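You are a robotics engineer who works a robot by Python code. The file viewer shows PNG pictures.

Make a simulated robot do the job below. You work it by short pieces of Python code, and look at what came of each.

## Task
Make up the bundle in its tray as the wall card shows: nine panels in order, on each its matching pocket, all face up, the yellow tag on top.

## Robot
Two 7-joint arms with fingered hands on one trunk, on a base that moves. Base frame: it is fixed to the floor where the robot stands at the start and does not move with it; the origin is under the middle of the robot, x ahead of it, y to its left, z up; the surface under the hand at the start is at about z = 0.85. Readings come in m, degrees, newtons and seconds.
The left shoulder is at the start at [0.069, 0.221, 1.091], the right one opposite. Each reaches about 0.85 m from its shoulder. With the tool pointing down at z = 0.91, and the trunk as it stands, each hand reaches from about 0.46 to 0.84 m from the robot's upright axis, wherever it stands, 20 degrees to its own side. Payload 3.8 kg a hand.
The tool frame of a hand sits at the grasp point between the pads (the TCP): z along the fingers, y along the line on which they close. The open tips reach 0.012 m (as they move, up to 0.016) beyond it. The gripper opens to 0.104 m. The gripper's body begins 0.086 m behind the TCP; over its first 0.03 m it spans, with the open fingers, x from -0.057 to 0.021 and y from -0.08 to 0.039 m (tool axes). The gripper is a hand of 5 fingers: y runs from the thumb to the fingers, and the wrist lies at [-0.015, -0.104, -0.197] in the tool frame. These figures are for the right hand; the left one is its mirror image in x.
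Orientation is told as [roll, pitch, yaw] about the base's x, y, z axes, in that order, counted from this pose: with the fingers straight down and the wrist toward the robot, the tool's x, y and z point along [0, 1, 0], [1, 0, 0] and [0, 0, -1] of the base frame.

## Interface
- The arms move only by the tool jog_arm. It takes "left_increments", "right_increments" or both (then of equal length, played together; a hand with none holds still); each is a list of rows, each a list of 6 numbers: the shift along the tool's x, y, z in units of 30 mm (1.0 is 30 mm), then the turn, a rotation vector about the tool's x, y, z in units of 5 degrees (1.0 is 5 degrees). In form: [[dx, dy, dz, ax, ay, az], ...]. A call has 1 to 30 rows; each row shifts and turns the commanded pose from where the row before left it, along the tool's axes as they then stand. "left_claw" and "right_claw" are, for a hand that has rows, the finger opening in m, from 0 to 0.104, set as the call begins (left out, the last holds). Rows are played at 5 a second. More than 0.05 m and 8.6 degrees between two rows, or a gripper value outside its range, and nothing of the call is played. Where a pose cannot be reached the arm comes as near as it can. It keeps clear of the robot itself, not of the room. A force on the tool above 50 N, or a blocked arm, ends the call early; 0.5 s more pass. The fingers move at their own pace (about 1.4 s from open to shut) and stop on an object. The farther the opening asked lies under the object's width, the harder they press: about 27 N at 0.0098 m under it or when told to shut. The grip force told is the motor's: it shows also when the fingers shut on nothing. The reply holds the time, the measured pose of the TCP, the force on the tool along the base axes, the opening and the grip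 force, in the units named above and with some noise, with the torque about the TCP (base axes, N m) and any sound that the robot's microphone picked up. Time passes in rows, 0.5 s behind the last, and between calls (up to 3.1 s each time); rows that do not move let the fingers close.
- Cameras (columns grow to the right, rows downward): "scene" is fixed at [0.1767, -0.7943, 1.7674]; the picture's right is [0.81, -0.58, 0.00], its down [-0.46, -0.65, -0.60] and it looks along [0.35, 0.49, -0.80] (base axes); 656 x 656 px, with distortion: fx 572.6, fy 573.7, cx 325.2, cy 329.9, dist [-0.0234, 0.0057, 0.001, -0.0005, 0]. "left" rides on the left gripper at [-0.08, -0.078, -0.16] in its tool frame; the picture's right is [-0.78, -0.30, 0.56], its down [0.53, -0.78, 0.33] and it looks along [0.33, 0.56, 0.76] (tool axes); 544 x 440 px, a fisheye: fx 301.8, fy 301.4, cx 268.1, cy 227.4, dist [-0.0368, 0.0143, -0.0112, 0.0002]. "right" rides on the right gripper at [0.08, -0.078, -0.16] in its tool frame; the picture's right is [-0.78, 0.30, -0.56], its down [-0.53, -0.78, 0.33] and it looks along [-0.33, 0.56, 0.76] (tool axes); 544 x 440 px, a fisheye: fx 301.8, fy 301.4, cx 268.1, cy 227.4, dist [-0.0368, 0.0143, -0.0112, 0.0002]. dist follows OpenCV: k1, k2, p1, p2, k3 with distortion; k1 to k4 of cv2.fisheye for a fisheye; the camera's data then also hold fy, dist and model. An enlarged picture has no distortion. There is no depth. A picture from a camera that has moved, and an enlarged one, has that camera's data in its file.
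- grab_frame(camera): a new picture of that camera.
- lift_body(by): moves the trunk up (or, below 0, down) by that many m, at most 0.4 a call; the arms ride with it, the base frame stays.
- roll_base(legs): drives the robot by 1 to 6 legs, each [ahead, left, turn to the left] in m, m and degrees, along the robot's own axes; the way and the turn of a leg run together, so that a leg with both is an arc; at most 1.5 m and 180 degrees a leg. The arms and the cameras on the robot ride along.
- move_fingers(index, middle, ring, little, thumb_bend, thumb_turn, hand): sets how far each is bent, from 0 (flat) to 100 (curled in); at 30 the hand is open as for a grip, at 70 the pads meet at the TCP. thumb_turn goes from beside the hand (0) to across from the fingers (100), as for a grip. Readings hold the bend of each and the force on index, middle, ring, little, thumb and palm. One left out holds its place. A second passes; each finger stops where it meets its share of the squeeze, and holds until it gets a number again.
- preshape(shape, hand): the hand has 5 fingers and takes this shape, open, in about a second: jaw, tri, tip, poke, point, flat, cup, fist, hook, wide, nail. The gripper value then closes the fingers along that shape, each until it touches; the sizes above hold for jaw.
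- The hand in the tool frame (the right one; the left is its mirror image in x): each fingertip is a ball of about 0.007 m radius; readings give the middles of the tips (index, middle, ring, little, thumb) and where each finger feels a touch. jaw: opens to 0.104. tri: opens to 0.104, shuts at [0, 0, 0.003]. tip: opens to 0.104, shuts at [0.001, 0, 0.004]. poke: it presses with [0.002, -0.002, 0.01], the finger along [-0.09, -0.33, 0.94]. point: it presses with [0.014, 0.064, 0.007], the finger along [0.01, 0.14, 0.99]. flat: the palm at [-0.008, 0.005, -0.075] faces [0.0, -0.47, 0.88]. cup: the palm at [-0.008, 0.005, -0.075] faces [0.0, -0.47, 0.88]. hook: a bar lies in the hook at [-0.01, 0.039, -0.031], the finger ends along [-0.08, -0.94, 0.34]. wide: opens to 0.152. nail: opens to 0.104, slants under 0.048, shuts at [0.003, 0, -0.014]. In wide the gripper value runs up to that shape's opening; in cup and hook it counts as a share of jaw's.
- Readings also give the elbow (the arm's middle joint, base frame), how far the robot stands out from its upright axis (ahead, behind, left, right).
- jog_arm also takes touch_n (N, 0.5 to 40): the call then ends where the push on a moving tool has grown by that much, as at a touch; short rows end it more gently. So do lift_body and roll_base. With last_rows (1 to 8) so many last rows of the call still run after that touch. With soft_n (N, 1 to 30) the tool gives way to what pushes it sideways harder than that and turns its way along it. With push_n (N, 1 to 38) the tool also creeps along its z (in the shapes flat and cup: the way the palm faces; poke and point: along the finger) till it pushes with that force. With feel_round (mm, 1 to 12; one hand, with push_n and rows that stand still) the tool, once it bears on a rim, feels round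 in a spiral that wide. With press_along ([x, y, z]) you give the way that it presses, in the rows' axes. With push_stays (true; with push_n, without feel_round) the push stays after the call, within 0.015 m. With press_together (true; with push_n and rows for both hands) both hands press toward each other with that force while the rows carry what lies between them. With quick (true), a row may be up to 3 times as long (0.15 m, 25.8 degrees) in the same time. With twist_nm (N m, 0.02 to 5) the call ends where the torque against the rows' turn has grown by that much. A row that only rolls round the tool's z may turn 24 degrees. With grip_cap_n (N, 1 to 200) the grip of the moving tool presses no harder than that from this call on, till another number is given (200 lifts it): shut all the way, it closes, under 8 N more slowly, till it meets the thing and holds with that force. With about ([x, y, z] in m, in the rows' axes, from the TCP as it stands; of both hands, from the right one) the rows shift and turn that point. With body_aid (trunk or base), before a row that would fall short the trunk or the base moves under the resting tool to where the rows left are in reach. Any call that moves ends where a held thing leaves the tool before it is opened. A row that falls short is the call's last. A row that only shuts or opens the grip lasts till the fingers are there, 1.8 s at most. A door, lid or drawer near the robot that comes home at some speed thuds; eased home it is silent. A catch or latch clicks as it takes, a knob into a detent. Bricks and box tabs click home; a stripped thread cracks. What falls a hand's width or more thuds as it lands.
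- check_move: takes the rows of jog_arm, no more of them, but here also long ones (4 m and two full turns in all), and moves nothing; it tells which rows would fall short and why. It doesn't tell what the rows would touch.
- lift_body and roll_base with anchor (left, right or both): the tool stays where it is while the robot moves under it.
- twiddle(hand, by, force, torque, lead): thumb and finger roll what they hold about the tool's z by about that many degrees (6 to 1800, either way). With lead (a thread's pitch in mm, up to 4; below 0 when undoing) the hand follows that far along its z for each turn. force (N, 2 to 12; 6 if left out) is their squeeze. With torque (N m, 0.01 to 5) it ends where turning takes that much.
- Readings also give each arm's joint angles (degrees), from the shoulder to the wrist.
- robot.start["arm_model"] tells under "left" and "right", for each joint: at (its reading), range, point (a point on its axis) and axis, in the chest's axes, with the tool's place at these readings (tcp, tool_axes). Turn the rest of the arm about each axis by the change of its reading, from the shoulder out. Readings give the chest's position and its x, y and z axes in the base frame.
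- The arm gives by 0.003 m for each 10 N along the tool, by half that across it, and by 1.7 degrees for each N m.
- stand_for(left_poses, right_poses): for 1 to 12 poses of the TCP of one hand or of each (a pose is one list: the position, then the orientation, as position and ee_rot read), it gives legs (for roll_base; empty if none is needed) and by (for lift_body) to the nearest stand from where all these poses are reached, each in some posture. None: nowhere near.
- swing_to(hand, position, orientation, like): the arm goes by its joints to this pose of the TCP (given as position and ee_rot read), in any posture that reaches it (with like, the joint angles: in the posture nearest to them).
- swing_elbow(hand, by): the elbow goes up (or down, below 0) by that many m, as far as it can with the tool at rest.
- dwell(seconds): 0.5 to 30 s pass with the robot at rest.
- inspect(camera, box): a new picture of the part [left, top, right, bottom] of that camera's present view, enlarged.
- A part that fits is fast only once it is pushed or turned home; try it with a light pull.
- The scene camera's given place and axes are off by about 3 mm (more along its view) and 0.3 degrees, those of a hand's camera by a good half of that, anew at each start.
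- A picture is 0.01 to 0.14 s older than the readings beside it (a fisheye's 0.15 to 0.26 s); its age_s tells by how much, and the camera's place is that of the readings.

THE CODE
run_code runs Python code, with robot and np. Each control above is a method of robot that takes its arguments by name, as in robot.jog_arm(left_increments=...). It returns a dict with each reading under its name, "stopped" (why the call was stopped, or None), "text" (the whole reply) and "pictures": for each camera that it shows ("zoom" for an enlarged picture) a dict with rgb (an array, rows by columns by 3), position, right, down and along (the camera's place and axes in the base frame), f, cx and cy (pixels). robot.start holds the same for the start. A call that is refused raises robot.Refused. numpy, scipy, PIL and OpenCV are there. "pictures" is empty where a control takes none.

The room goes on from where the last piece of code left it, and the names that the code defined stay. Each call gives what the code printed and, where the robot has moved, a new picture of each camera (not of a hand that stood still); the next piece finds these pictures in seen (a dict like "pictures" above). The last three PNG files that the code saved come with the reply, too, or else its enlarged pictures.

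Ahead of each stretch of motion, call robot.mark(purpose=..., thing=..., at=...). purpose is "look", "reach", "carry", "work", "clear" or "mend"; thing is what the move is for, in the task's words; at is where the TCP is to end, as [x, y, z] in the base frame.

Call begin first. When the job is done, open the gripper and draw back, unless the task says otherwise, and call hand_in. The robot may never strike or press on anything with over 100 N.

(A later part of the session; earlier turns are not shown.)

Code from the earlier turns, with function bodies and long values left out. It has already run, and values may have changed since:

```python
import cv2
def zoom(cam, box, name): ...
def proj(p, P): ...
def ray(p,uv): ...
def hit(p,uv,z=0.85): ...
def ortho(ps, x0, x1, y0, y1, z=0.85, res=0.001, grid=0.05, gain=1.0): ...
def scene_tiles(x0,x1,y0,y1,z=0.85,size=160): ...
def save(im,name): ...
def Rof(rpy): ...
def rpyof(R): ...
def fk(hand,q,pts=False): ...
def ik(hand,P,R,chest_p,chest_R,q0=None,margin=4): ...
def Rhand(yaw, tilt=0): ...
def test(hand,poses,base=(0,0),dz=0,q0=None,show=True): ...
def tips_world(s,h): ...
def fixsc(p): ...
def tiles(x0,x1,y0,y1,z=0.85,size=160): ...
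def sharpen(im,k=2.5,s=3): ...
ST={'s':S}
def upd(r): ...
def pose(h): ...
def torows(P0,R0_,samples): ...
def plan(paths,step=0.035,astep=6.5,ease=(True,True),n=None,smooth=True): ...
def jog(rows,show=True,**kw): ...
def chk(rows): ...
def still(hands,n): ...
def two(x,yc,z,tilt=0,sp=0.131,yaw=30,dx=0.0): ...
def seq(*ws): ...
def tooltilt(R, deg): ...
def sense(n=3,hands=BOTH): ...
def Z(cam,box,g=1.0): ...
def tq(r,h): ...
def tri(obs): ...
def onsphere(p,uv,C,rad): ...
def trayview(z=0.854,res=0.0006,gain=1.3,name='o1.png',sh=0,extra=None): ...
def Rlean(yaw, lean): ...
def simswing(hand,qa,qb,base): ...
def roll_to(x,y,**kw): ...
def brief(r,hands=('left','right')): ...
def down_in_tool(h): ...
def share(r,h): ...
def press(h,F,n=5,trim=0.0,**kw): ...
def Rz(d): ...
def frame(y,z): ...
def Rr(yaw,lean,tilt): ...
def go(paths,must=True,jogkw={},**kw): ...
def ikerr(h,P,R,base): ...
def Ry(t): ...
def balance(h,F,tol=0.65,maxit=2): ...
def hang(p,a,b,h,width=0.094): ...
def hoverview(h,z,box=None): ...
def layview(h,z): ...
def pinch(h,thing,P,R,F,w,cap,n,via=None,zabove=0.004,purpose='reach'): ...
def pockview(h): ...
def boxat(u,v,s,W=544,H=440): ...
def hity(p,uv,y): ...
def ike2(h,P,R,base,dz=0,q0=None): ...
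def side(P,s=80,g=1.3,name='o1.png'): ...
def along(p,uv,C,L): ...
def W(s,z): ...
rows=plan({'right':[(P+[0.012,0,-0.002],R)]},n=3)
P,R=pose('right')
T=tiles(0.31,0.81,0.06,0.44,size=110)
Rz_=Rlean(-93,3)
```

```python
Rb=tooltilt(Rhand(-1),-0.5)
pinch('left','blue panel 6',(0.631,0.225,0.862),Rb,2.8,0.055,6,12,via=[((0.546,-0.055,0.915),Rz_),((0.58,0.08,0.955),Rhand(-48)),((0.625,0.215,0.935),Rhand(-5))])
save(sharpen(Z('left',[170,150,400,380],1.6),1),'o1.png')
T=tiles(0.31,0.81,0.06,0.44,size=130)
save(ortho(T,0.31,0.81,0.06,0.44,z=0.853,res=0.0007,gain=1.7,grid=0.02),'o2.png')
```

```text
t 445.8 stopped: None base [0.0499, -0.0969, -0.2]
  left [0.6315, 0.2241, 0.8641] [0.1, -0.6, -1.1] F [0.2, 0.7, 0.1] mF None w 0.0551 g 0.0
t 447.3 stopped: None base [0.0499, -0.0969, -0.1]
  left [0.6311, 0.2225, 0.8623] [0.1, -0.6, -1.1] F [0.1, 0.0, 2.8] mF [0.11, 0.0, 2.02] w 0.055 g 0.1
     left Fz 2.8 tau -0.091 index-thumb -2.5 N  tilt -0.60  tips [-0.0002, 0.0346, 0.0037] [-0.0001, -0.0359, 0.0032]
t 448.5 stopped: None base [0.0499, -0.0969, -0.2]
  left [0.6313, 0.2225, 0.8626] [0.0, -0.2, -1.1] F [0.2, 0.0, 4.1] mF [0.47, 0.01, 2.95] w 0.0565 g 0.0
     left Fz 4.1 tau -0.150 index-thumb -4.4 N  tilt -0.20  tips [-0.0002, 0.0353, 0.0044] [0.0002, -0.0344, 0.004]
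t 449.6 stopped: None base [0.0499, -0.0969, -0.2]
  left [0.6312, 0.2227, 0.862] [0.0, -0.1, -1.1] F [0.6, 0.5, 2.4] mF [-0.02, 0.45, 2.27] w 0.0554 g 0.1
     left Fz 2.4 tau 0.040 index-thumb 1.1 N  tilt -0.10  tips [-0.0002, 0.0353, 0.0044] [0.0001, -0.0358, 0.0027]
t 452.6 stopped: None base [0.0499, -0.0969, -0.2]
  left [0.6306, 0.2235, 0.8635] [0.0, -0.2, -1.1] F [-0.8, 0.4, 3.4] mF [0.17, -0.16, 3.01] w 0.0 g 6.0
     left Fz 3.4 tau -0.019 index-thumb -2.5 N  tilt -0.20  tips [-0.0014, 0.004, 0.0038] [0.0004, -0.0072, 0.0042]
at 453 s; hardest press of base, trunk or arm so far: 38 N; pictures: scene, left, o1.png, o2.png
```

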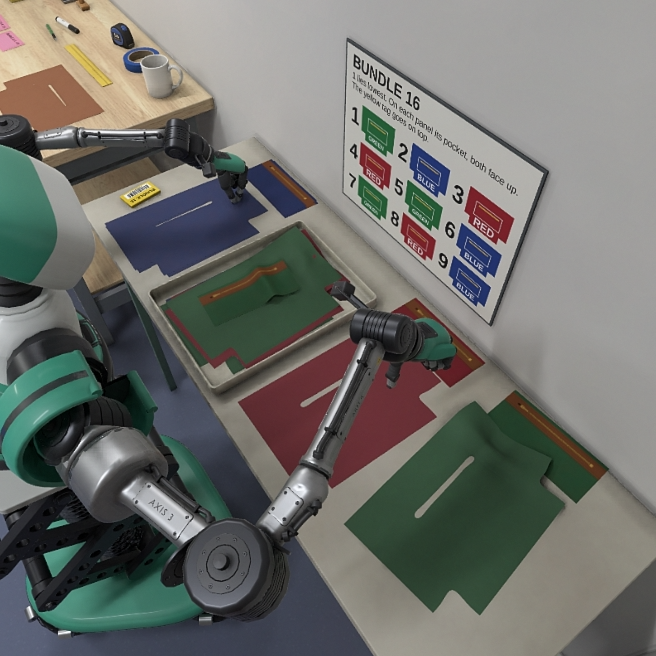

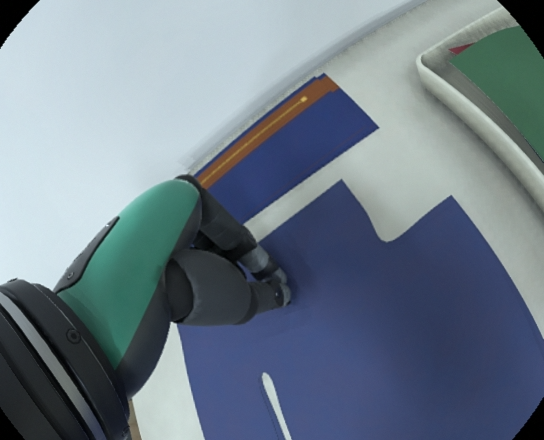

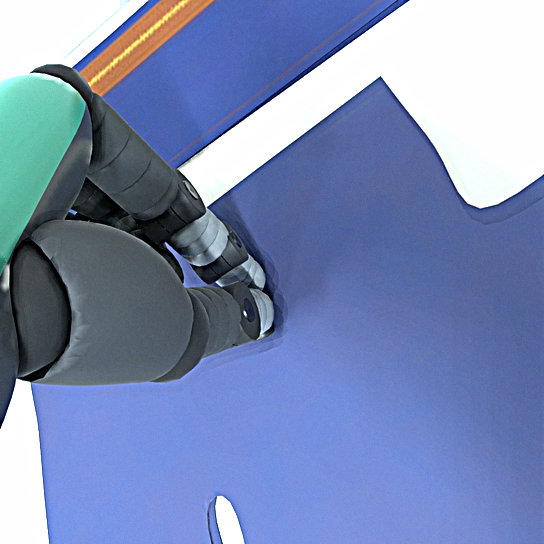

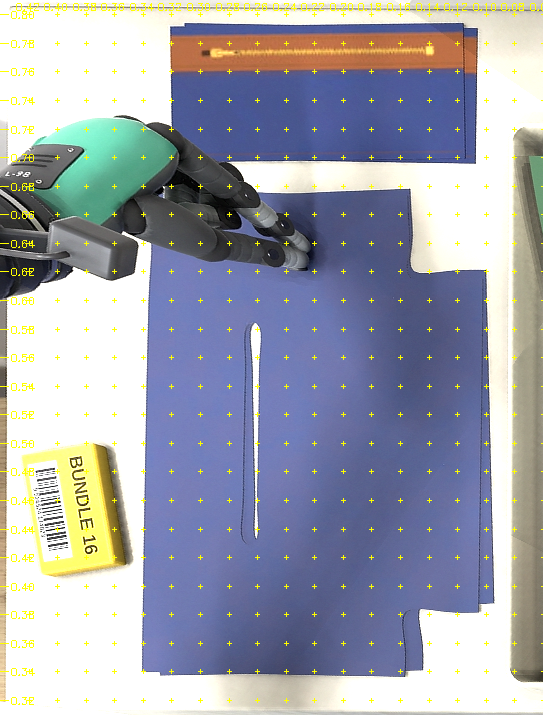

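```python
def repinch(h,thing,Pn,Rn,F,w,cap,n):
    Pn=np.array(Pn,float)
    robot.mark(purpose='mend',thing=thing,at=[float(v) for v in Pn])
    P,R=pose(h)
    jog(plan({h:[(P+[0,0,0.012],Rn)]},n=2))
    jog(plan({h:[(Pn+[0,0,0.014],Rn),(Pn+[0,0,0.003],Rn)]},n=7),**{h+'_claw':w})
    balance(h,F)
    robot.mark(purpose='work',thing=thing,at=[float(v) for v in Pn])
    press(h,F,n=n,**{h+'_claw':0.0},grip_cap_n=cap)
Rb=tooltilt(Rhand(-1),-0.2)
repinch('left','blue panel 6',(0.625,0.225,0.8625),Rb,3.7,0.056,7,12)
save(sharpen(Z('left',[170,150,400,380],1.6),1),'o1.png')
T=tiles(0.31,0.81,0.06,0.44,size=130)
save(ortho(T,0.31,0.81,0.06,0.44,z=0.853,res=0.0007,gain=1.7,grid=0.02),'o2.png')
```

```text
t 453.8 stopped: None base [0.0499, -0.0969, -0.2]
  left [0.6304, 0.2235, 0.8727] [0.0, -0.2, -1.1] F [0.4, -0.4, 0.1] mF None w 0.0 g 6.0
t 455.6 stopped: None base [0.0499, -0.0969, -0.2]
  left [0.6263, 0.2254, 0.8664] [0.0, -0.2, -1.1] F [-0.7, -0.2, -0.5] mF None w 0.0556 g 0.0
t 457.0 stopped: None base [0.0499, -0.0969, -0.1]
  left [0.6257, 0.2244, 0.8624] [0.0, -0.3, -1.1] F [1.5, 0.9, 4.0] mF [-0.13, -0.05, 1.86] w 0.0559 g 0.1
     left Fz 4.0 tau -0.020 index-thumb -0.5 N  tilt -0.30  tips [0.0006, 0.0357, 0.004] [-0.0002, -0.0361, 0.0028]
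t 460.0 stopped: None base [0.0499, -0.0969, -0.2]
  left [0.6252, 0.2243, 0.8628] [0.0, -0.2, -1.1] F [-0.2, 1.0, 2.6] mF [-0.13, -0.14, 3.95] w 0.0002 g 7.5
     left Fz 2.6 tau -0.019 index-thumb -1.1 N  tilt -0.20  tips [-0.002, 0.0036, 0.0041] [0.0019, -0.0119, 0.0031]
at 460 s; hardest press of base, trunk or arm so far: 38 N; pictures: scene, left, o1.png, o2.png
```

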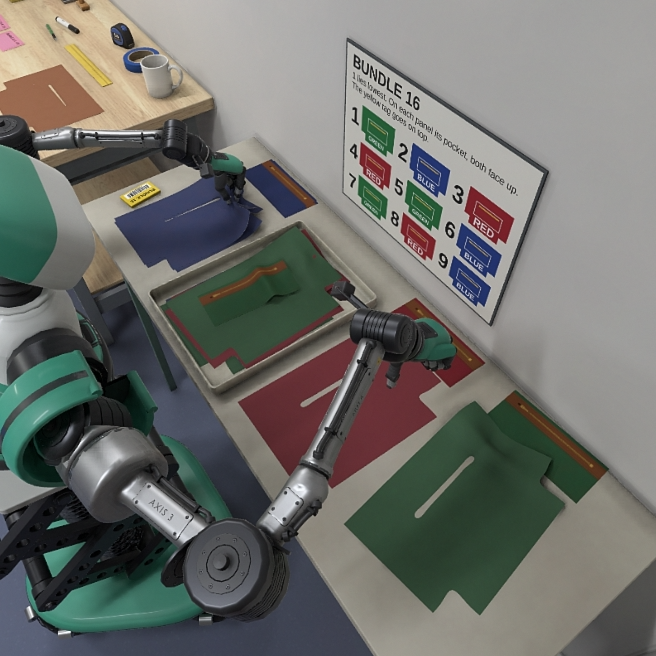

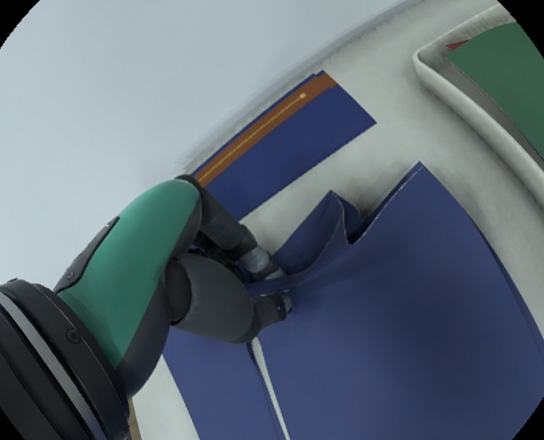

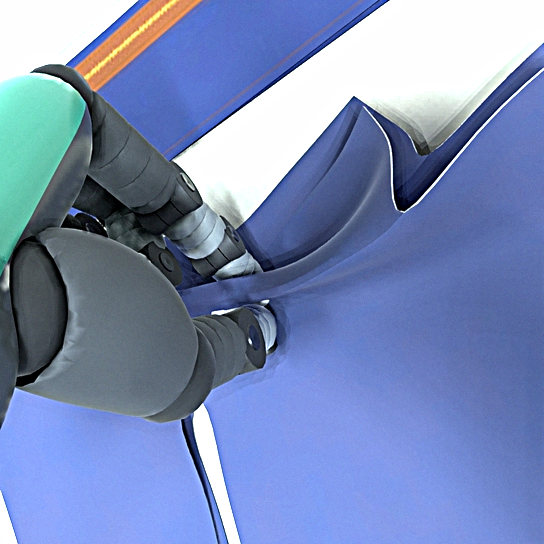

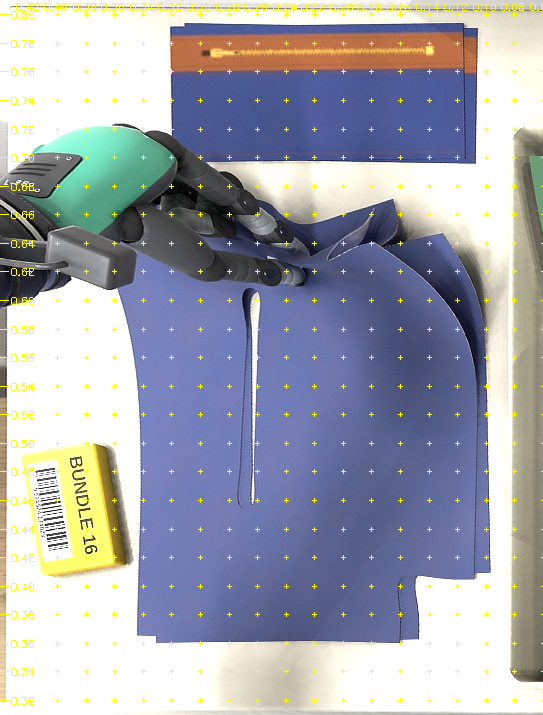

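```python
T=tiles(0.34,0.58,0.06,0.20,size=70)
A=sharpen(ortho(T,0.34,0.58,0.06,0.20,z=0.852,res=0.0003,gain=1.7,grid=0.01),1)
save(A,'o2.png')
for yaw,lean in [(0,0),(0,15),(15,15),(20,20)]:
    Rr_=Rz(90+yaw)@Rlean(-90,lean)
    print(yaw,lean,chk(plan({'right':[((0.50,-0.15,0.99),Rr_),((0.43,0.09,0.93),Rr_),((0.43,0.10,0.861),Rr_)]},step=0.045))[:330])
```

```text
0 0 every row is in reach
right fingertips at the last pose, as now bent (base frame): [[0.477, 0.099, 0.855], [0.425, 0.09, 0.906], [0.421, 0.074, 0.914], [0.42, 0.063, 0.921], [0.378, 0.098, 0.856]]
0 15 every row is in reach
right fingertips at the last pose, as now bent (base frame): [[0.477, 0.1, 0.855], [0.426, 0.078, 0.902], [0.422, 0.061, 0.906], [0.421, 0.048, 0.909], [0.378, 0.099, 0.856]]
15 15 every row is in reach
right fingertips at the last pose, as now bent (base frame): [[0.475, 0.113, 0.855], [0.431, 0.078, 0.902], [0.432, 0.06, 0.906], [0.434, 0.048, 0.91], [0.38, 0.086, 0.856]]
20 20 every row is in reach
right fingertips at the last pose, as now bent (base frame): [[0.474, 0.117, 0.855], [0.434, 0.075, 0.9], [0.436, 0.057, 0.902], [0.44, 0.045, 0.905], [0.381, 0.082, 0.856]]
at 460 s; hardest press of base, trunk or arm so far: 38 N; pictures: scene, o2.png
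```

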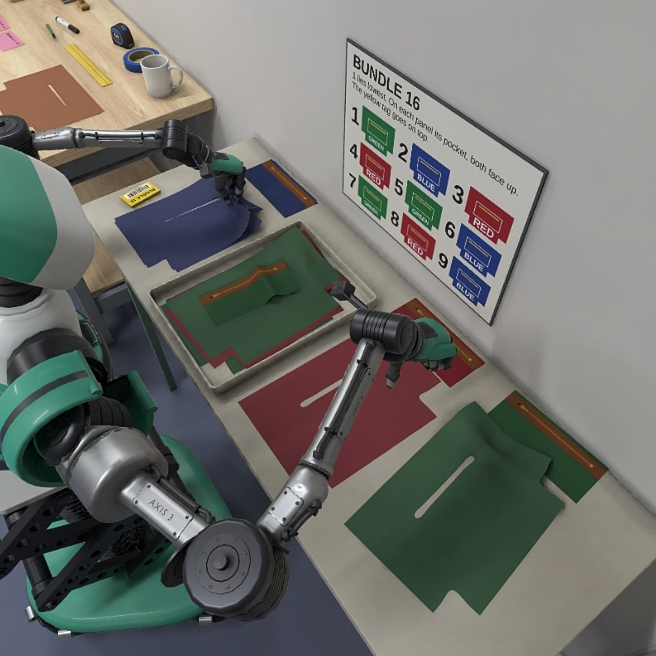

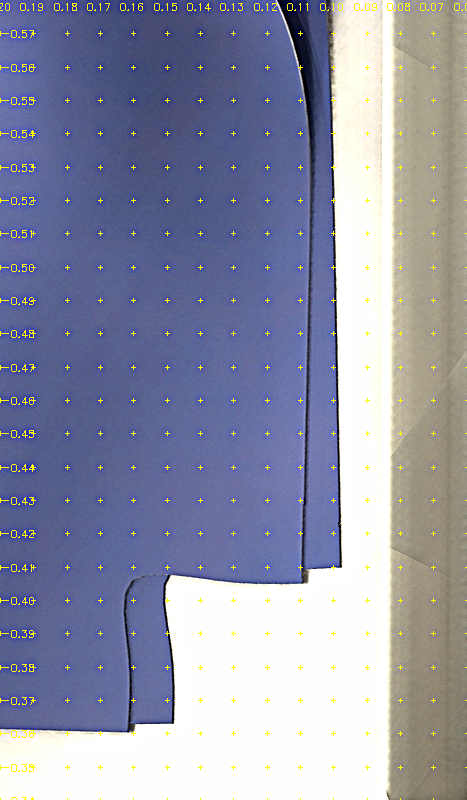

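```python
robot.mark(purpose='mend',thing='lower blue panel, to pin it',at=[0.383,0.153,0.861])
Rh=Rz(90)@Rlean(-90,10)
wp=[((0.50,-0.15,0.99),Rh),((0.395,0.11,0.945),Rh),((0.383,0.152,0.895),Rh),((0.383,0.152,0.872),Rh)]
print(chk(plan({'right':wp+[((0.383,0.152,0.858),Rh),((0.36,0.152,0.858),Rh)]},step=0.045))[:300])
go({'right':wp},step=0.04,jogkw={'right_claw':0.008})
zr=robot.inspect(camera='right',box=[200,230,320,350])['pictures']['zoom']
save(np.hstack([sharpen(np.clip(zr['rgb']*1.9,0,255).astype(np.uint8),1),ortho(zr,0.34,0.34+0.00015*543.5,0.11,0.19,z=0.852,res=0.00015,gain=1.9,grid=0.01)[:544]]),'o1.png')
P,R=pose('right'); print([np.round(P+R@np.array(t),4) for t in (ST['s']['right_fingertips'][0],ST['s']['right_fingertips'][4])])
```

```text
every row is in reach
right fingertips at the last pose, as now bent (base frame): [[0.407, 0.152, 0.852], [0.355, 0.134, 0.901], [0.351, 0.117, 0.906], [0.35, 0.105, 0.911], [0.308, 0.15, 0.853]]
t 464.9 stopped: None base [0.0499, -0.0969, -0.2]
  right [0.3811, 0.1521, 0.8716] [9.8, 0.1, 0.2] F [-0.3, -0.2, 0.2] mF None w 0.0075 g 0.1
[array([0.3923, 0.1538, 0.868 ]), array([0.3692, 0.1524, 0.8684])]
at 465 s; hardest press of base, trunk or arm so far: 38 N; pictures: scene, right, o1.png
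```

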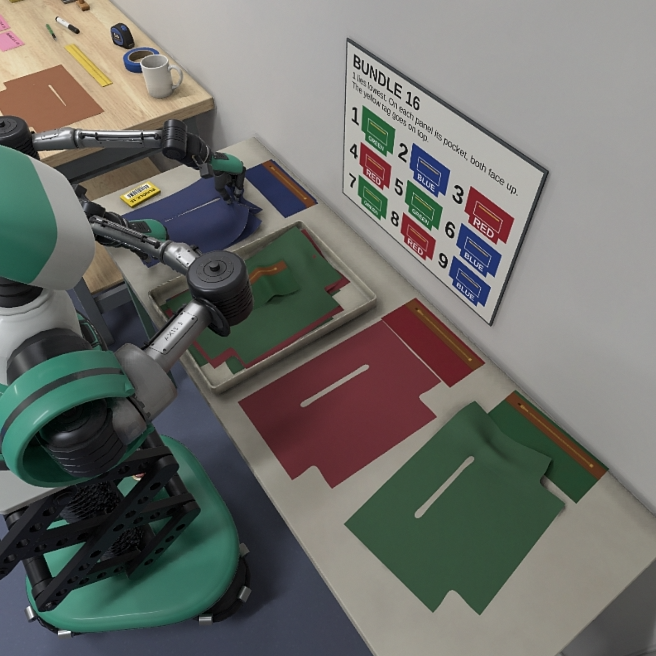

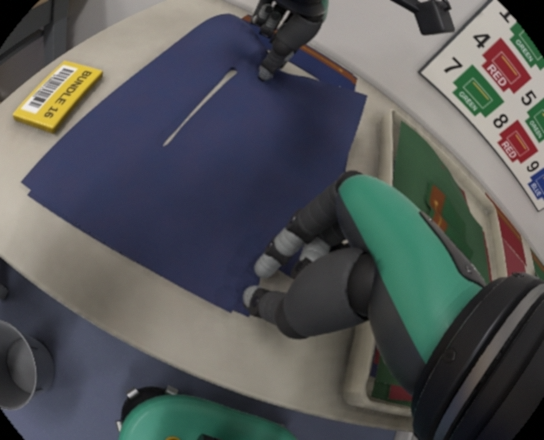

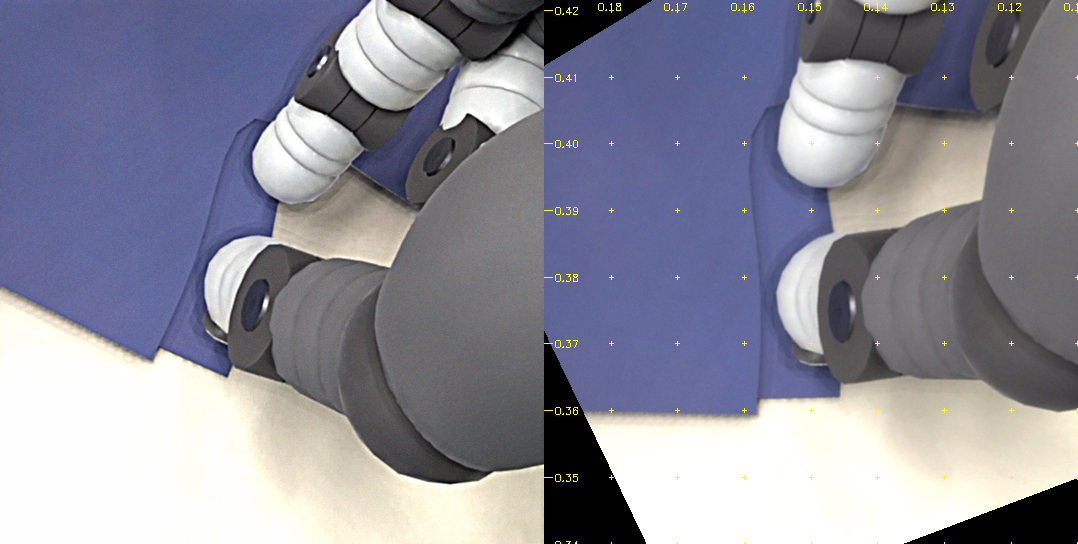

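```python
go({'right':[((0.383,0.1525,0.863),Rh)]},step=0.01)
press('right',10,n=6,push_stays=True)
save(sharpen(Z('right',[200,230,320,350],1.9),1),'o1.png')
robot.mark(purpose='carry',thing='blue panel 6',at=[0.62,0.225,0.99])
P,R=pose('left')
go({'left':[(P+[0,0,0.03],Rb),(P+[-0.002,0,0.09],Rb)]},step=0.014,jogkw={'grip_cap_n':3.5})
brief(ST['s'],['right'])
save(sharpen(Z('right',[130,0,400,270],1.9),1),'o2.png')
save(sharpen(Z('scene',[150,120,320,290],1.7),1),'o3.png')
```

```text
t 466.0 stopped: None base [0.0499, -0.0969, -0.2]
  right [0.3832, 0.1516, 0.8624] [9.9, 0.1, 0.2] F [-0.2, 0.5, 1.4] mF None w 0.0075 g 0.2
t 467.7 stopped: None base [0.0499, -0.0969, -0.2]
  right [0.3843, 0.1517, 0.861] [10.1, -0.3, 0.2] F [2.0, -0.3, 8.8] mF [1.08, -0.7, 7.96] w 0.0076 g 2.1
   {'right_still pressing with': 10, 'right_touch': [None, None, None, None, [-0.0048, -0.0058, 0.0079]]}
     right Fz 8.8 tau 0.090 index-thumb 15.9 N  tilt -0.30  tips [0.0022, 0.0051, 0.0027] [0.0006, -0.0076, 0.0003]
t 470.1 stopped: None base [0.0499, -0.0969, -0.2]
  left [0.6231, 0.2232, 0.9514] [0.0, 0.1, -0.9] F [-3.0, 0.5, -0.7] mF None w 0.0002 g 3.4
   {'right_still pressing with': 10, 'right_touch': [None, None, None, None, [-0.0052, -0.0087, 0.0103]]}
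t 470.1 stopped: None base [0.0499, -0.0969, -0.2]
  right [0.384, 0.1521, 0.8613] [10.1, -0.2, 0.2] F [1.4, -0.1, 10.9] mF None w 0.008 g 0.8
   {'right_still pressing with': 10, 'right_touch': [None, None, None, None, [-0.0052, -0.0087, 0.0103]]}
at 470 s; hardest press of base, trunk or arm so far: 38 N; pictures: scene, right, left, o1.png, o2.png, o3.png
```

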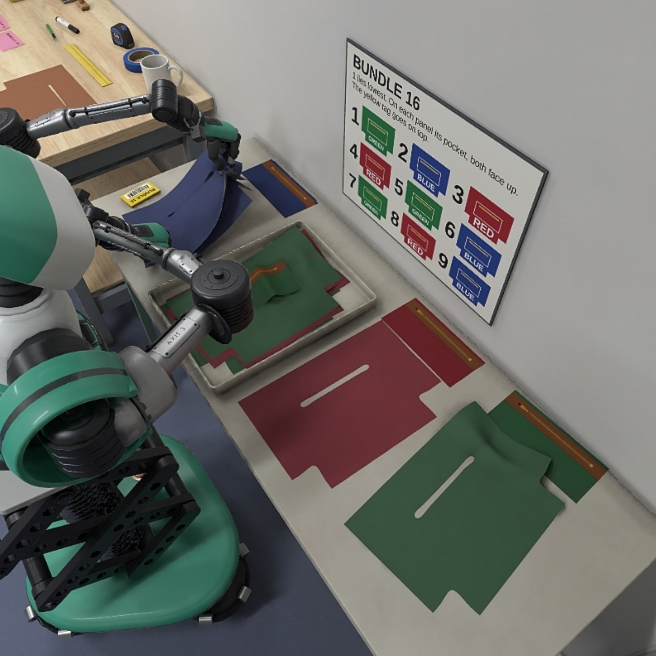

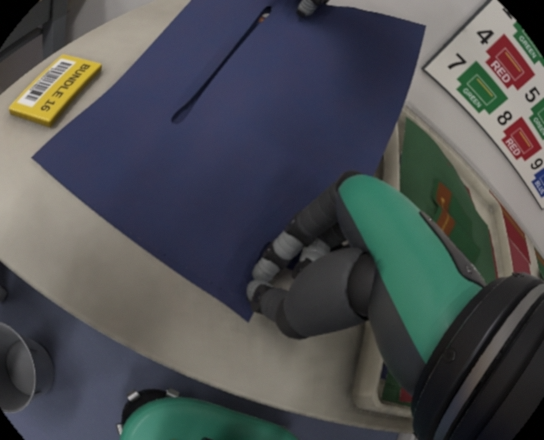

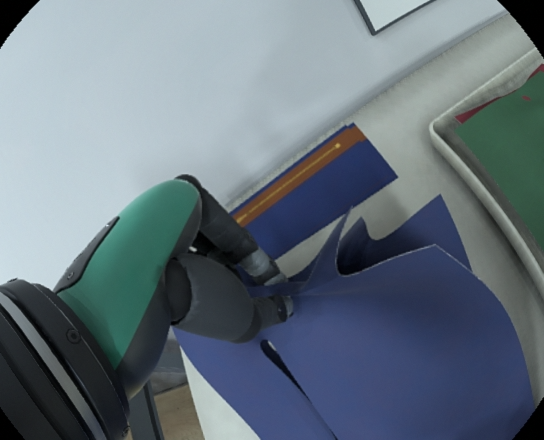

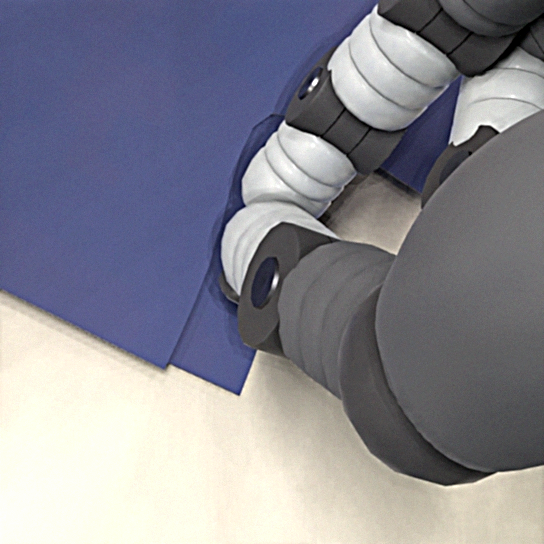

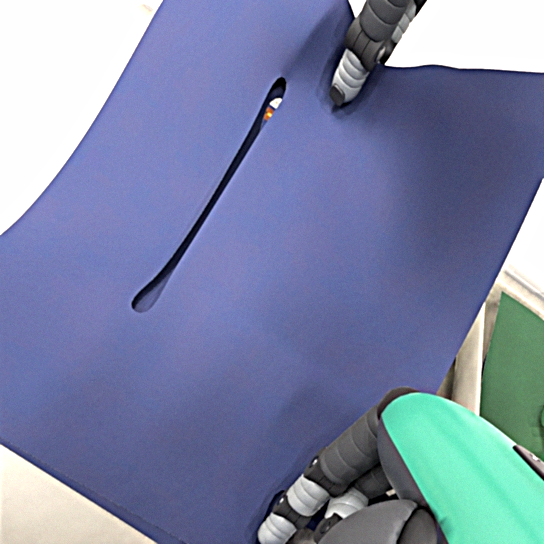

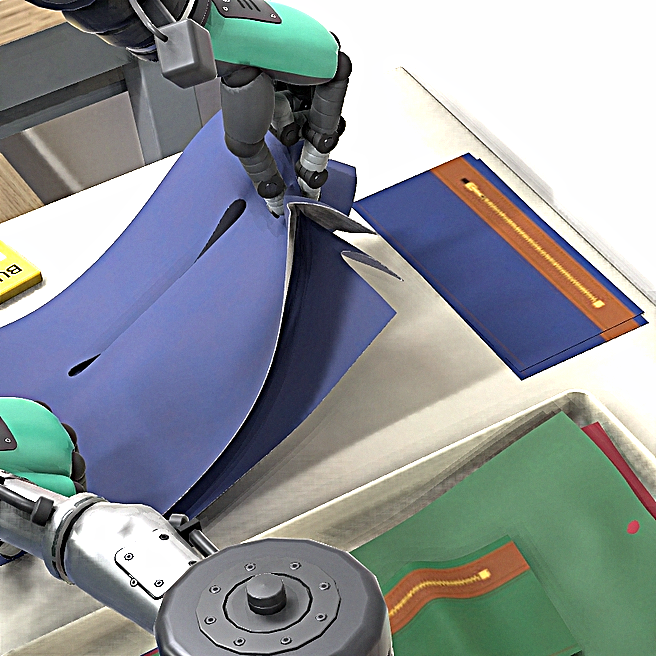

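```python
P,R=pose('left')
go({'left':[(P+[0,0,0.045],Rb)]},step=0.009)
brief(ST['s'],['right'])
save(sharpen(Z('right',[170,200,350,380],1.9),1),'o2.png')
save(sharpen(Z('scene',[150,100,320,270],1.7),1),'o3.png')
```

```text
t 472.5 stopped: None base [0.0499, -0.0969, -0.1]
  left [0.6241, 0.2262, 0.9978] [-0.1, -0.1, -0.8] F [0.1, 0.4, 0.3] mF None w 0.0002 g 3.6
   {'right_still pressing with': 10, 'right_touch': [None, None, None, None, [-0.0048, -0.0098, 0.0114]]}
t 472.5 stopped: None base [0.0499, -0.0969, -0.1]
  right [0.3836, 0.1527, 0.8609] [10.1, -0.2, 0.3] F [0.7, 0.4, 9.1] mF None w 0.0065 g 0.7
   {'right_still pressing with': 10, 'right_touch': [None, None, None, None, [-0.0048, -0.0098, 0.0114]]}
at 473 s; hardest press of base, trunk or arm so far: 38 N; pictures: scene, left, o2.png, o3.png
```

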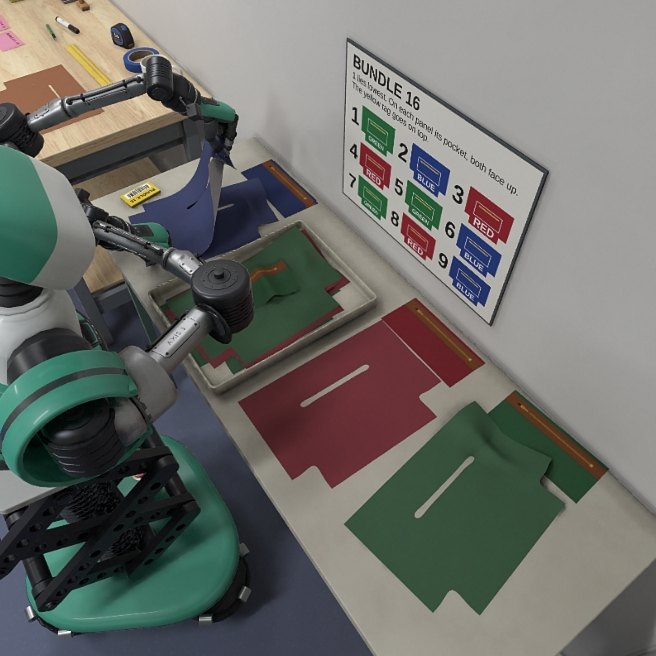

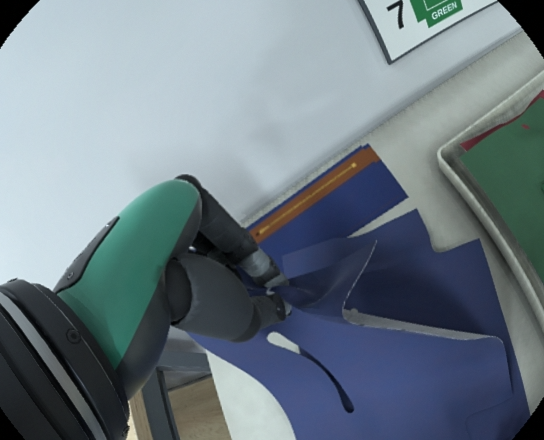

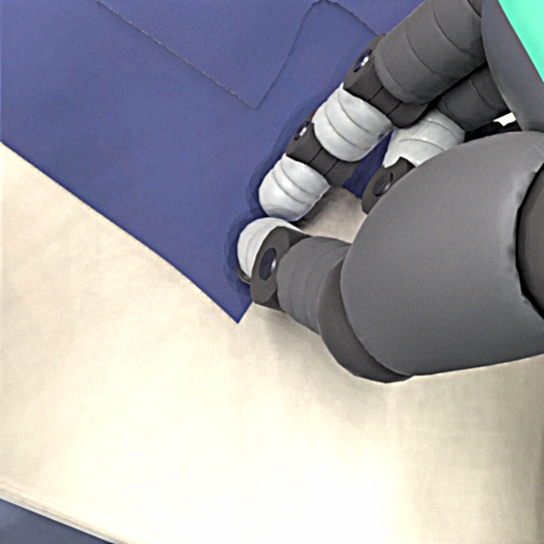

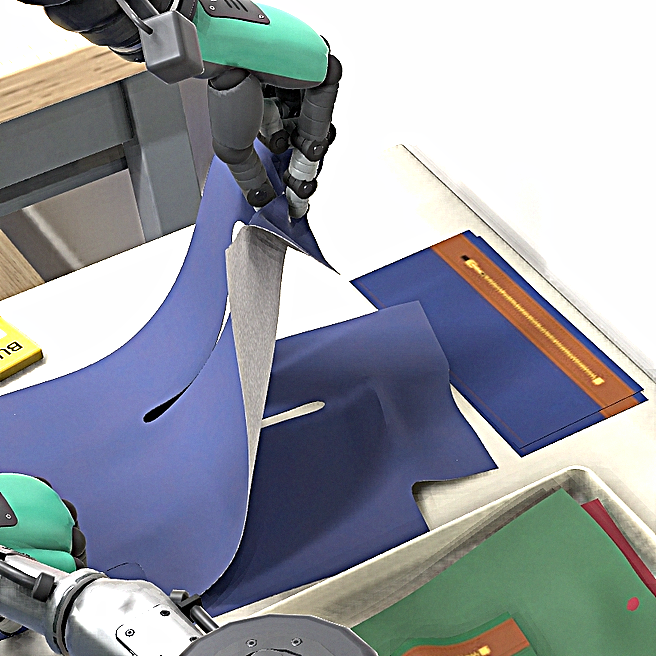

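```python
P,R=pose('left')
go({'left':[((0.60,0.228,1.07),Rhand(-1)),((0.55,0.232,1.18),Rhand(-1))]},step=0.03,jogkw={'grip_cap_n':6})
brief(ST['s'],['right'])
T=tiles(0.31,0.81,0.0,0.44,size=130)
zr=robot.inspect(camera='right',box=[20,0,460,440])['pictures']['zoom']
save(np.hstack([ortho(T,0.31,0.81,0.0,0.44,z=0.852,res=0.0007,gain=1.7,grid=0.02),ortho(zr,0.31,0.81,0.0,0.44,z=0.852,res=0.0007,gain=1.9,grid=0.02)]),'o2.png')
```

```text
t 475.4 stopped: None base [0.0499, -0.0969, -0.2]
  left [0.5502, 0.2318, 1.1788] [0.1, -0.2, -1.2] F [0.6, -0.1, -0.6] mF None w 0.0002 g 6.3
   {'right_still pressing with': 10, 'right_touch': [None, None, None, None, [-0.0055, -0.0089, 0.0116]]}
t 475.4 stopped: None base [0.0499, -0.0969, -0.2]
  right [0.3835, 0.1526, 0.8609] [10.1, -0.1, 0.2] F [-0.8, -0.8, 10.3] mF None w 0.0068 g 0.9
   {'right_still pressing with': 10, 'right_touch': [None, None, None, None, [-0.0055, -0.0089, 0.0116]]}
at 476 s; hardest press of base, trunk or arm so far: 38 N; pictures: scene, left, o2.png
```

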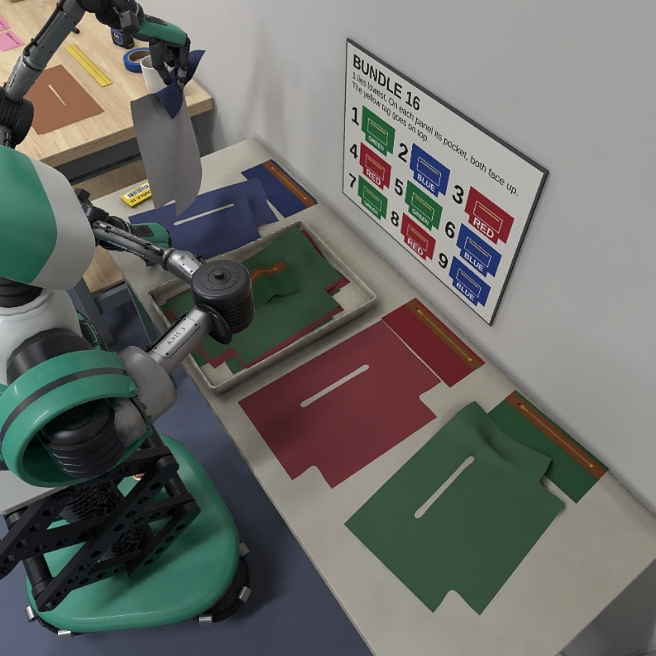

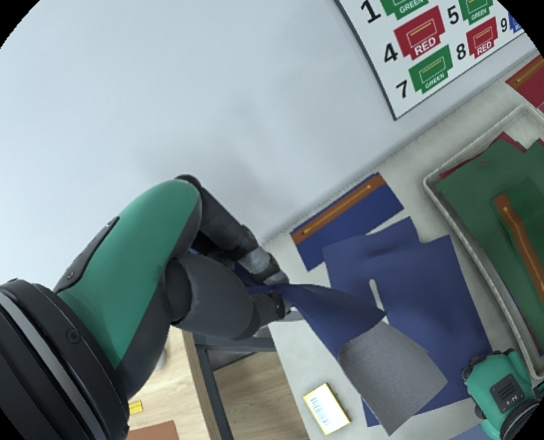

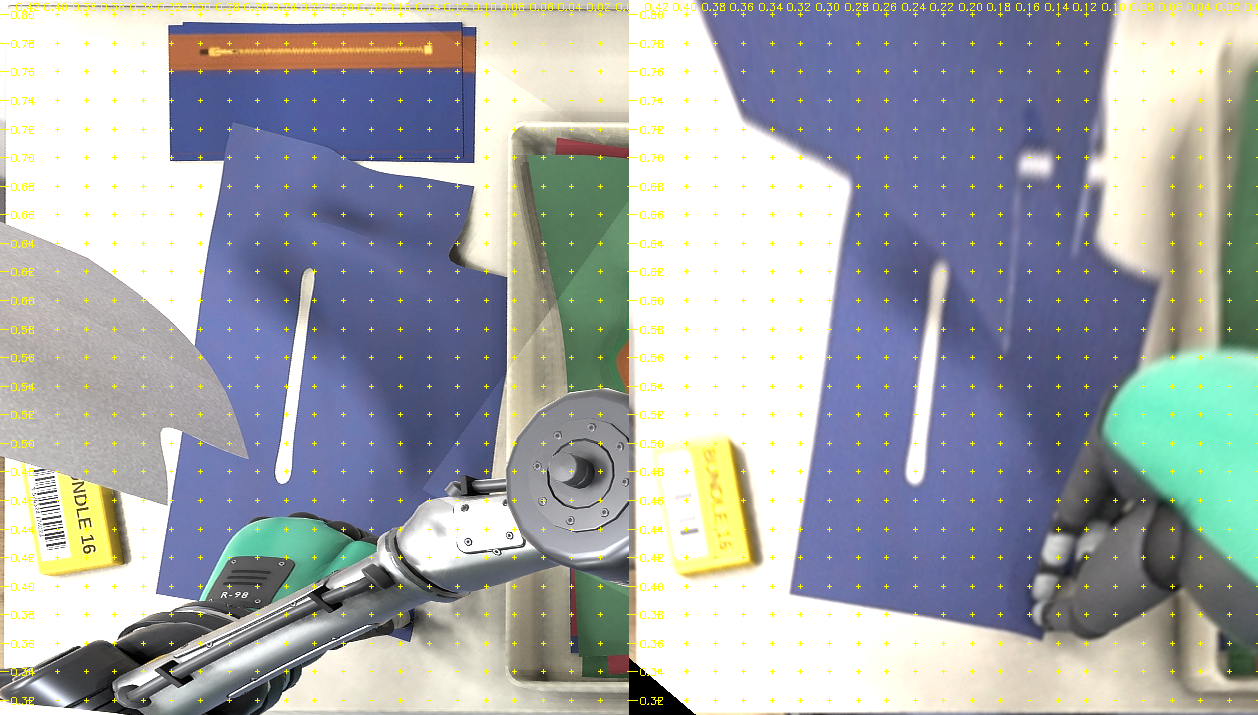

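```python
robot.mark(purpose='mend',thing='lower blue panel',at=[0.36,0.155,0.861])
P,R=pose('right')
rows=plan({'right':[(P+[-0.024,0.003,0],Rz(9.5)@R)]},n=6)
jog(rows,push_n=5,press_along=down_in_tool('right'))
robot.mark(purpose='clear',thing='lower blue panel',at=[0.58,-0.45,0.99])
P,R=pose('right')
go({'right':[(P+[0.0,-0.004,0.04],R),((0.38,0.05,0.955),Rh),((0.48,-0.2,0.99),Rz(90)@Rlean(-90,5)),((0.58,-0.45,0.99),Rhand(3))]},step=0.044)
T=tiles(0.31,0.81,0.0,0.44,size=130)
save(ortho(T,0.31,0.81,0.0,0.44,z=0.852,res=0.0007,gain=1.7,grid=0.02),'o2.png')
save(np.hstack([Z('left',[200,140,500,440],1.5),cv2.resize(Z('scene',[70,20,290,240],1.6),(544,544))]),'o1.png')
```

```text
t 477.5 stopped: None base [0.0499, -0.0969, -0.2]
  right [0.3596, 0.1539, 0.8611] [10.0, 0.0, 9.6] F [0.8, 0.3, 5.4] mF None w 0.0067 g 1.1
   {'right_touch': [None, None, None, None, [-0.0049, -0.0097, 0.0117]]}
t 481.7 stopped: None base [0.0499, -0.0969, -0.2]
  right [0.5783, -0.4498, 0.9874] [-0.2, 0.2, 2.8] F [0.5, 0.3, -0.6] mF None w 0.0066 g 0.1
at 482 s; hardest press of base, trunk or arm so far: 38 N; pictures: scene, right, o2.png, o1.png
```

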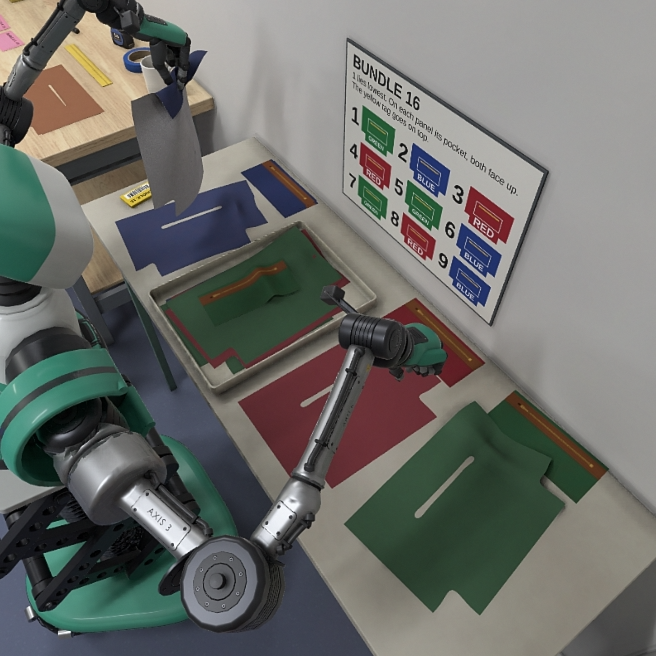

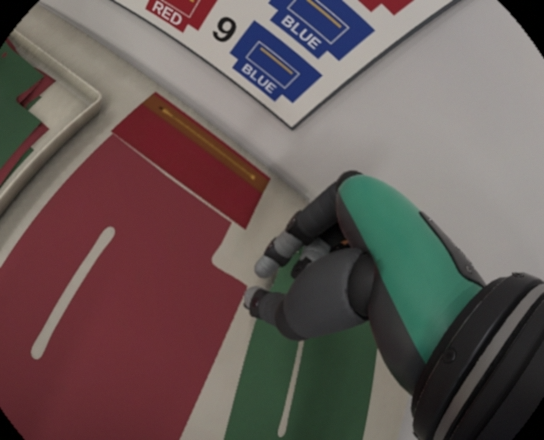

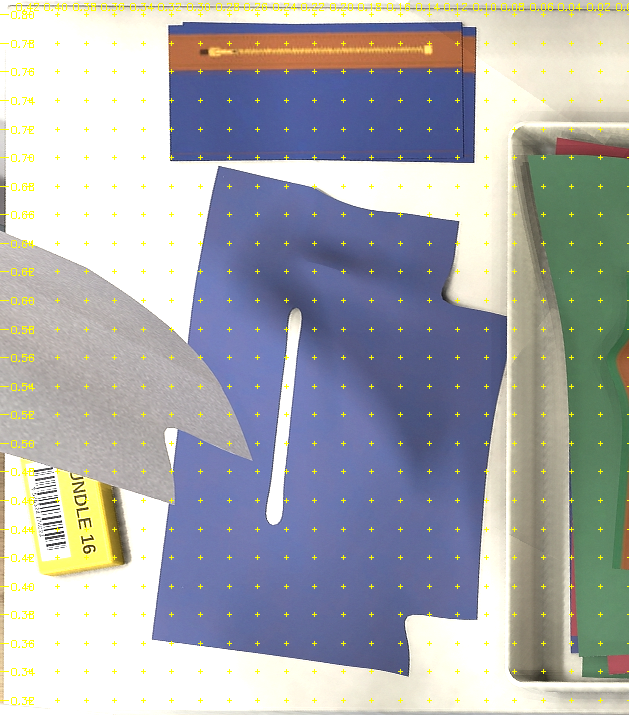

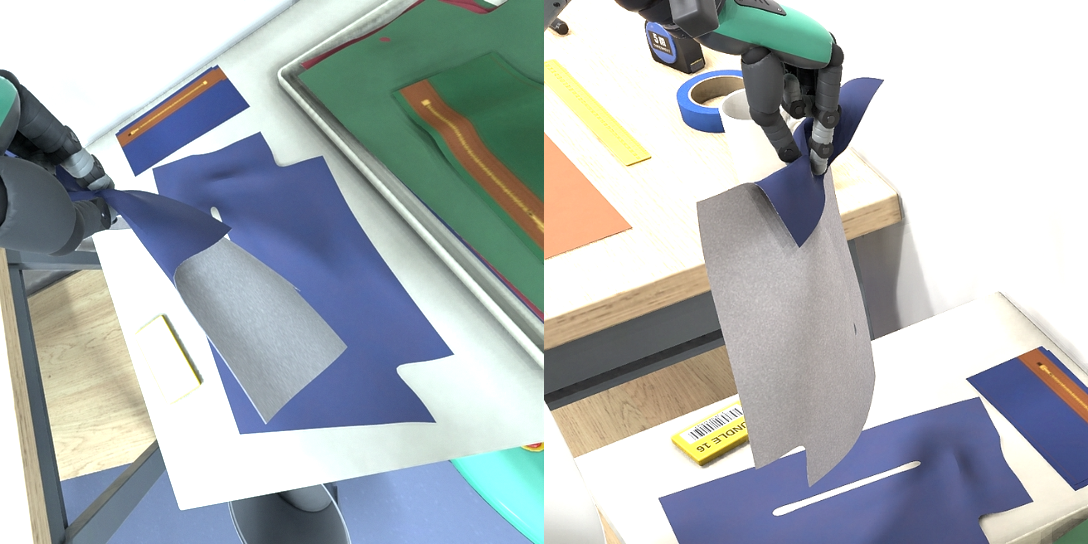

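```python
zl=robot.inspect(camera='left',box=[200,140,500,440])['pictures']['zoom']
zs=fixsc(robot.inspect(camera='scene',box=[70,20,290,240])['pictures']['zoom'])
C=pose('left')[0]
k=656/544
for nm,a,b in [('sh far',(700-544,200),(175,275)),('sh near',(755-544,468),(267,423)),('tab near',(810-544,487),(347,346)),('tab far',(800-544,248),(230,228)),('sh near alt',(755-544,468),(347,346)),('tab near alt',(810-544,487),(267,423))]:
    X,e=tri([(zs,np.array(a)*k),(zl,b)]); print(nm,np.round(X-C,3),round(e,4))
save(sharpen(Z('scene',[120,30,230,140],1.6),1),'o1.png'); save(sharpen(Z('scene',[120,115,230,225],1.6),1),'o2.png'); save(sharpen(Z('left',[220,230,400,410],1.5),1),'o3.png')
```

```text
sh far [-0.08  -0.019  0.008] 0.0199
sh near [-0.142  0.026 -0.252] 0.0341
tab near [-0.114 -0.064 -0.234] 0.0229
tab far [-0.044 -0.049 -0.035] 0.0012
sh near alt [-0.131 -0.056 -0.209] 0.0006
tab near alt [-0.124  0.012 -0.265] 0.0593
at 482 s; hardest press of base, trunk or arm so far: 38 N; pictures: o1.png, o2.png, o3.png
```

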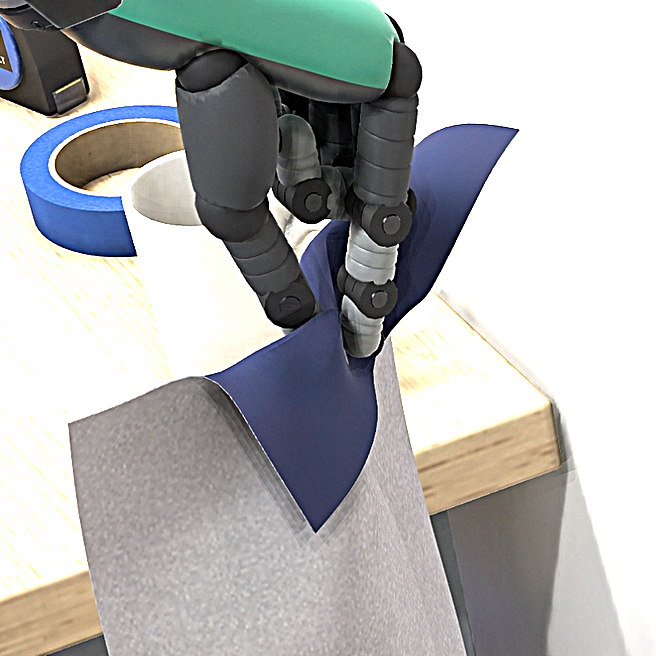

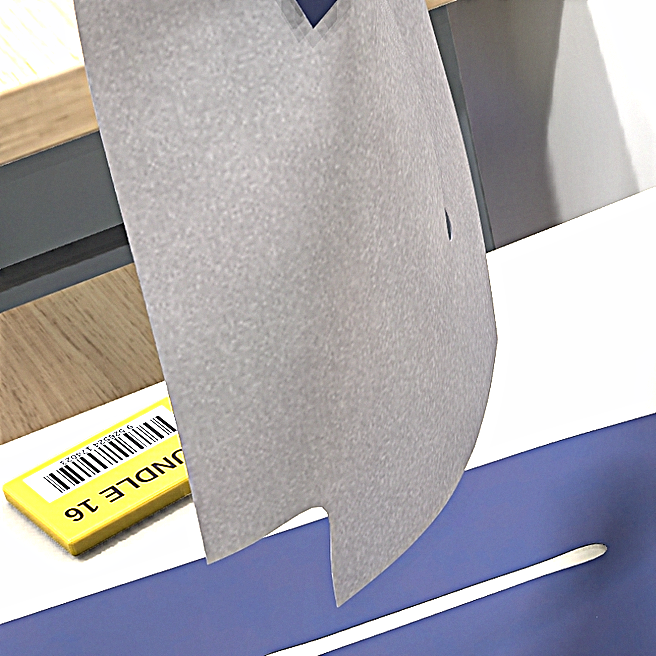

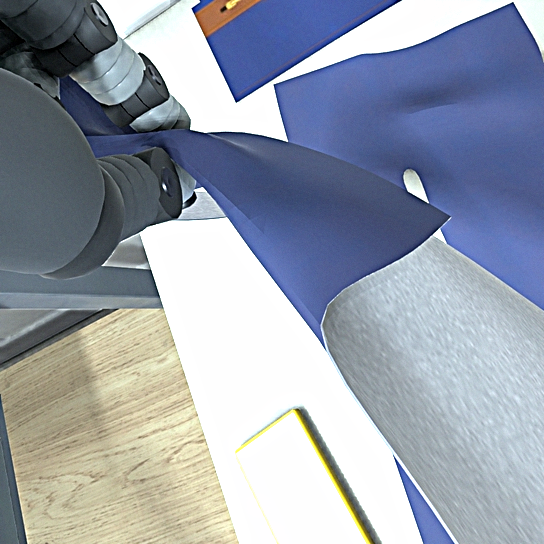

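```python
print(ST['s']['left_fingertips'])
robot.mark(purpose='carry',thing='blue panel 6',at=[0.624,-0.08,0.90])
for yaw in (25,35,45):
    print(yaw,chk(plan({'left':[((0.46,0.08,1.21),Rhand(yaw/2,-5)),((0.36,-0.075,1.21),Rhand(yaw,-12))]},step=0.04))[:150])
go({'left':[((0.47,0.09,1.21),Rhand(14,-5)),((0.37,-0.075,1.21),Rhand(30,-12))]},step=0.034)
roll_to(-0.03,-0.097)
zl=hoverview('left',0.92)
save(Z('scene',[60,100,280,320],1.6),'o2.png')
```

```text
[[-0.0025, 0.0021, 0.0039], [0.0088, -0.0023, -0.058], [0.0249, -0.005, -0.0654], [0.0375, -0.006, -0.0708], [0.002, -0.0121, 0.0045]]
25 every row is in reach
left fingertips at the last pose, as now bent (base frame): [[0.361, -0.079, 1.205], [0.365, -0.069, 1.268], [0.357, -0.056, 1.2
35 every row is in reach
left fingertips at the last pose, as now bent (base frame): [[0.361, -0.078, 1.205], [0.364, -0.07, 1.268], [0.354, -0.059, 1.27
45 left hand would fall short: row 11, 12 (row 11: joint 1, 6 at its end (1 is at the shoulder); short by 0.016 m and 2.0 degrees; the last pose is in re
t 485.5 stopped: None base [0.0499, -0.0969, -0.2]
  left [0.3706, -0.0758, 1.2104] [5.9, 10.3, 30.3] F [-0.2, 0.2, 0.1] mF None w 0.0002 g 6.0
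t 487.3 stopped: None base [-0.027, -0.1065, -0.1]
  left [0.2929, -0.0762, 1.2082] [5.9, 10.3, 30.3] F [-0.6, -0.4, -0.9] mF None w 0.0002 g 5.6
  right [0.5008, -0.4504, 0.9862] [-0.2, 0.2, 2.7] F [-0.7, -0.9, -0.5] mF None w 0.0066 g 0.0
at 488 s; hardest press of base, trunk or arm so far: 38 N; pictures: scene, right, left, o1.png, o2.png
```

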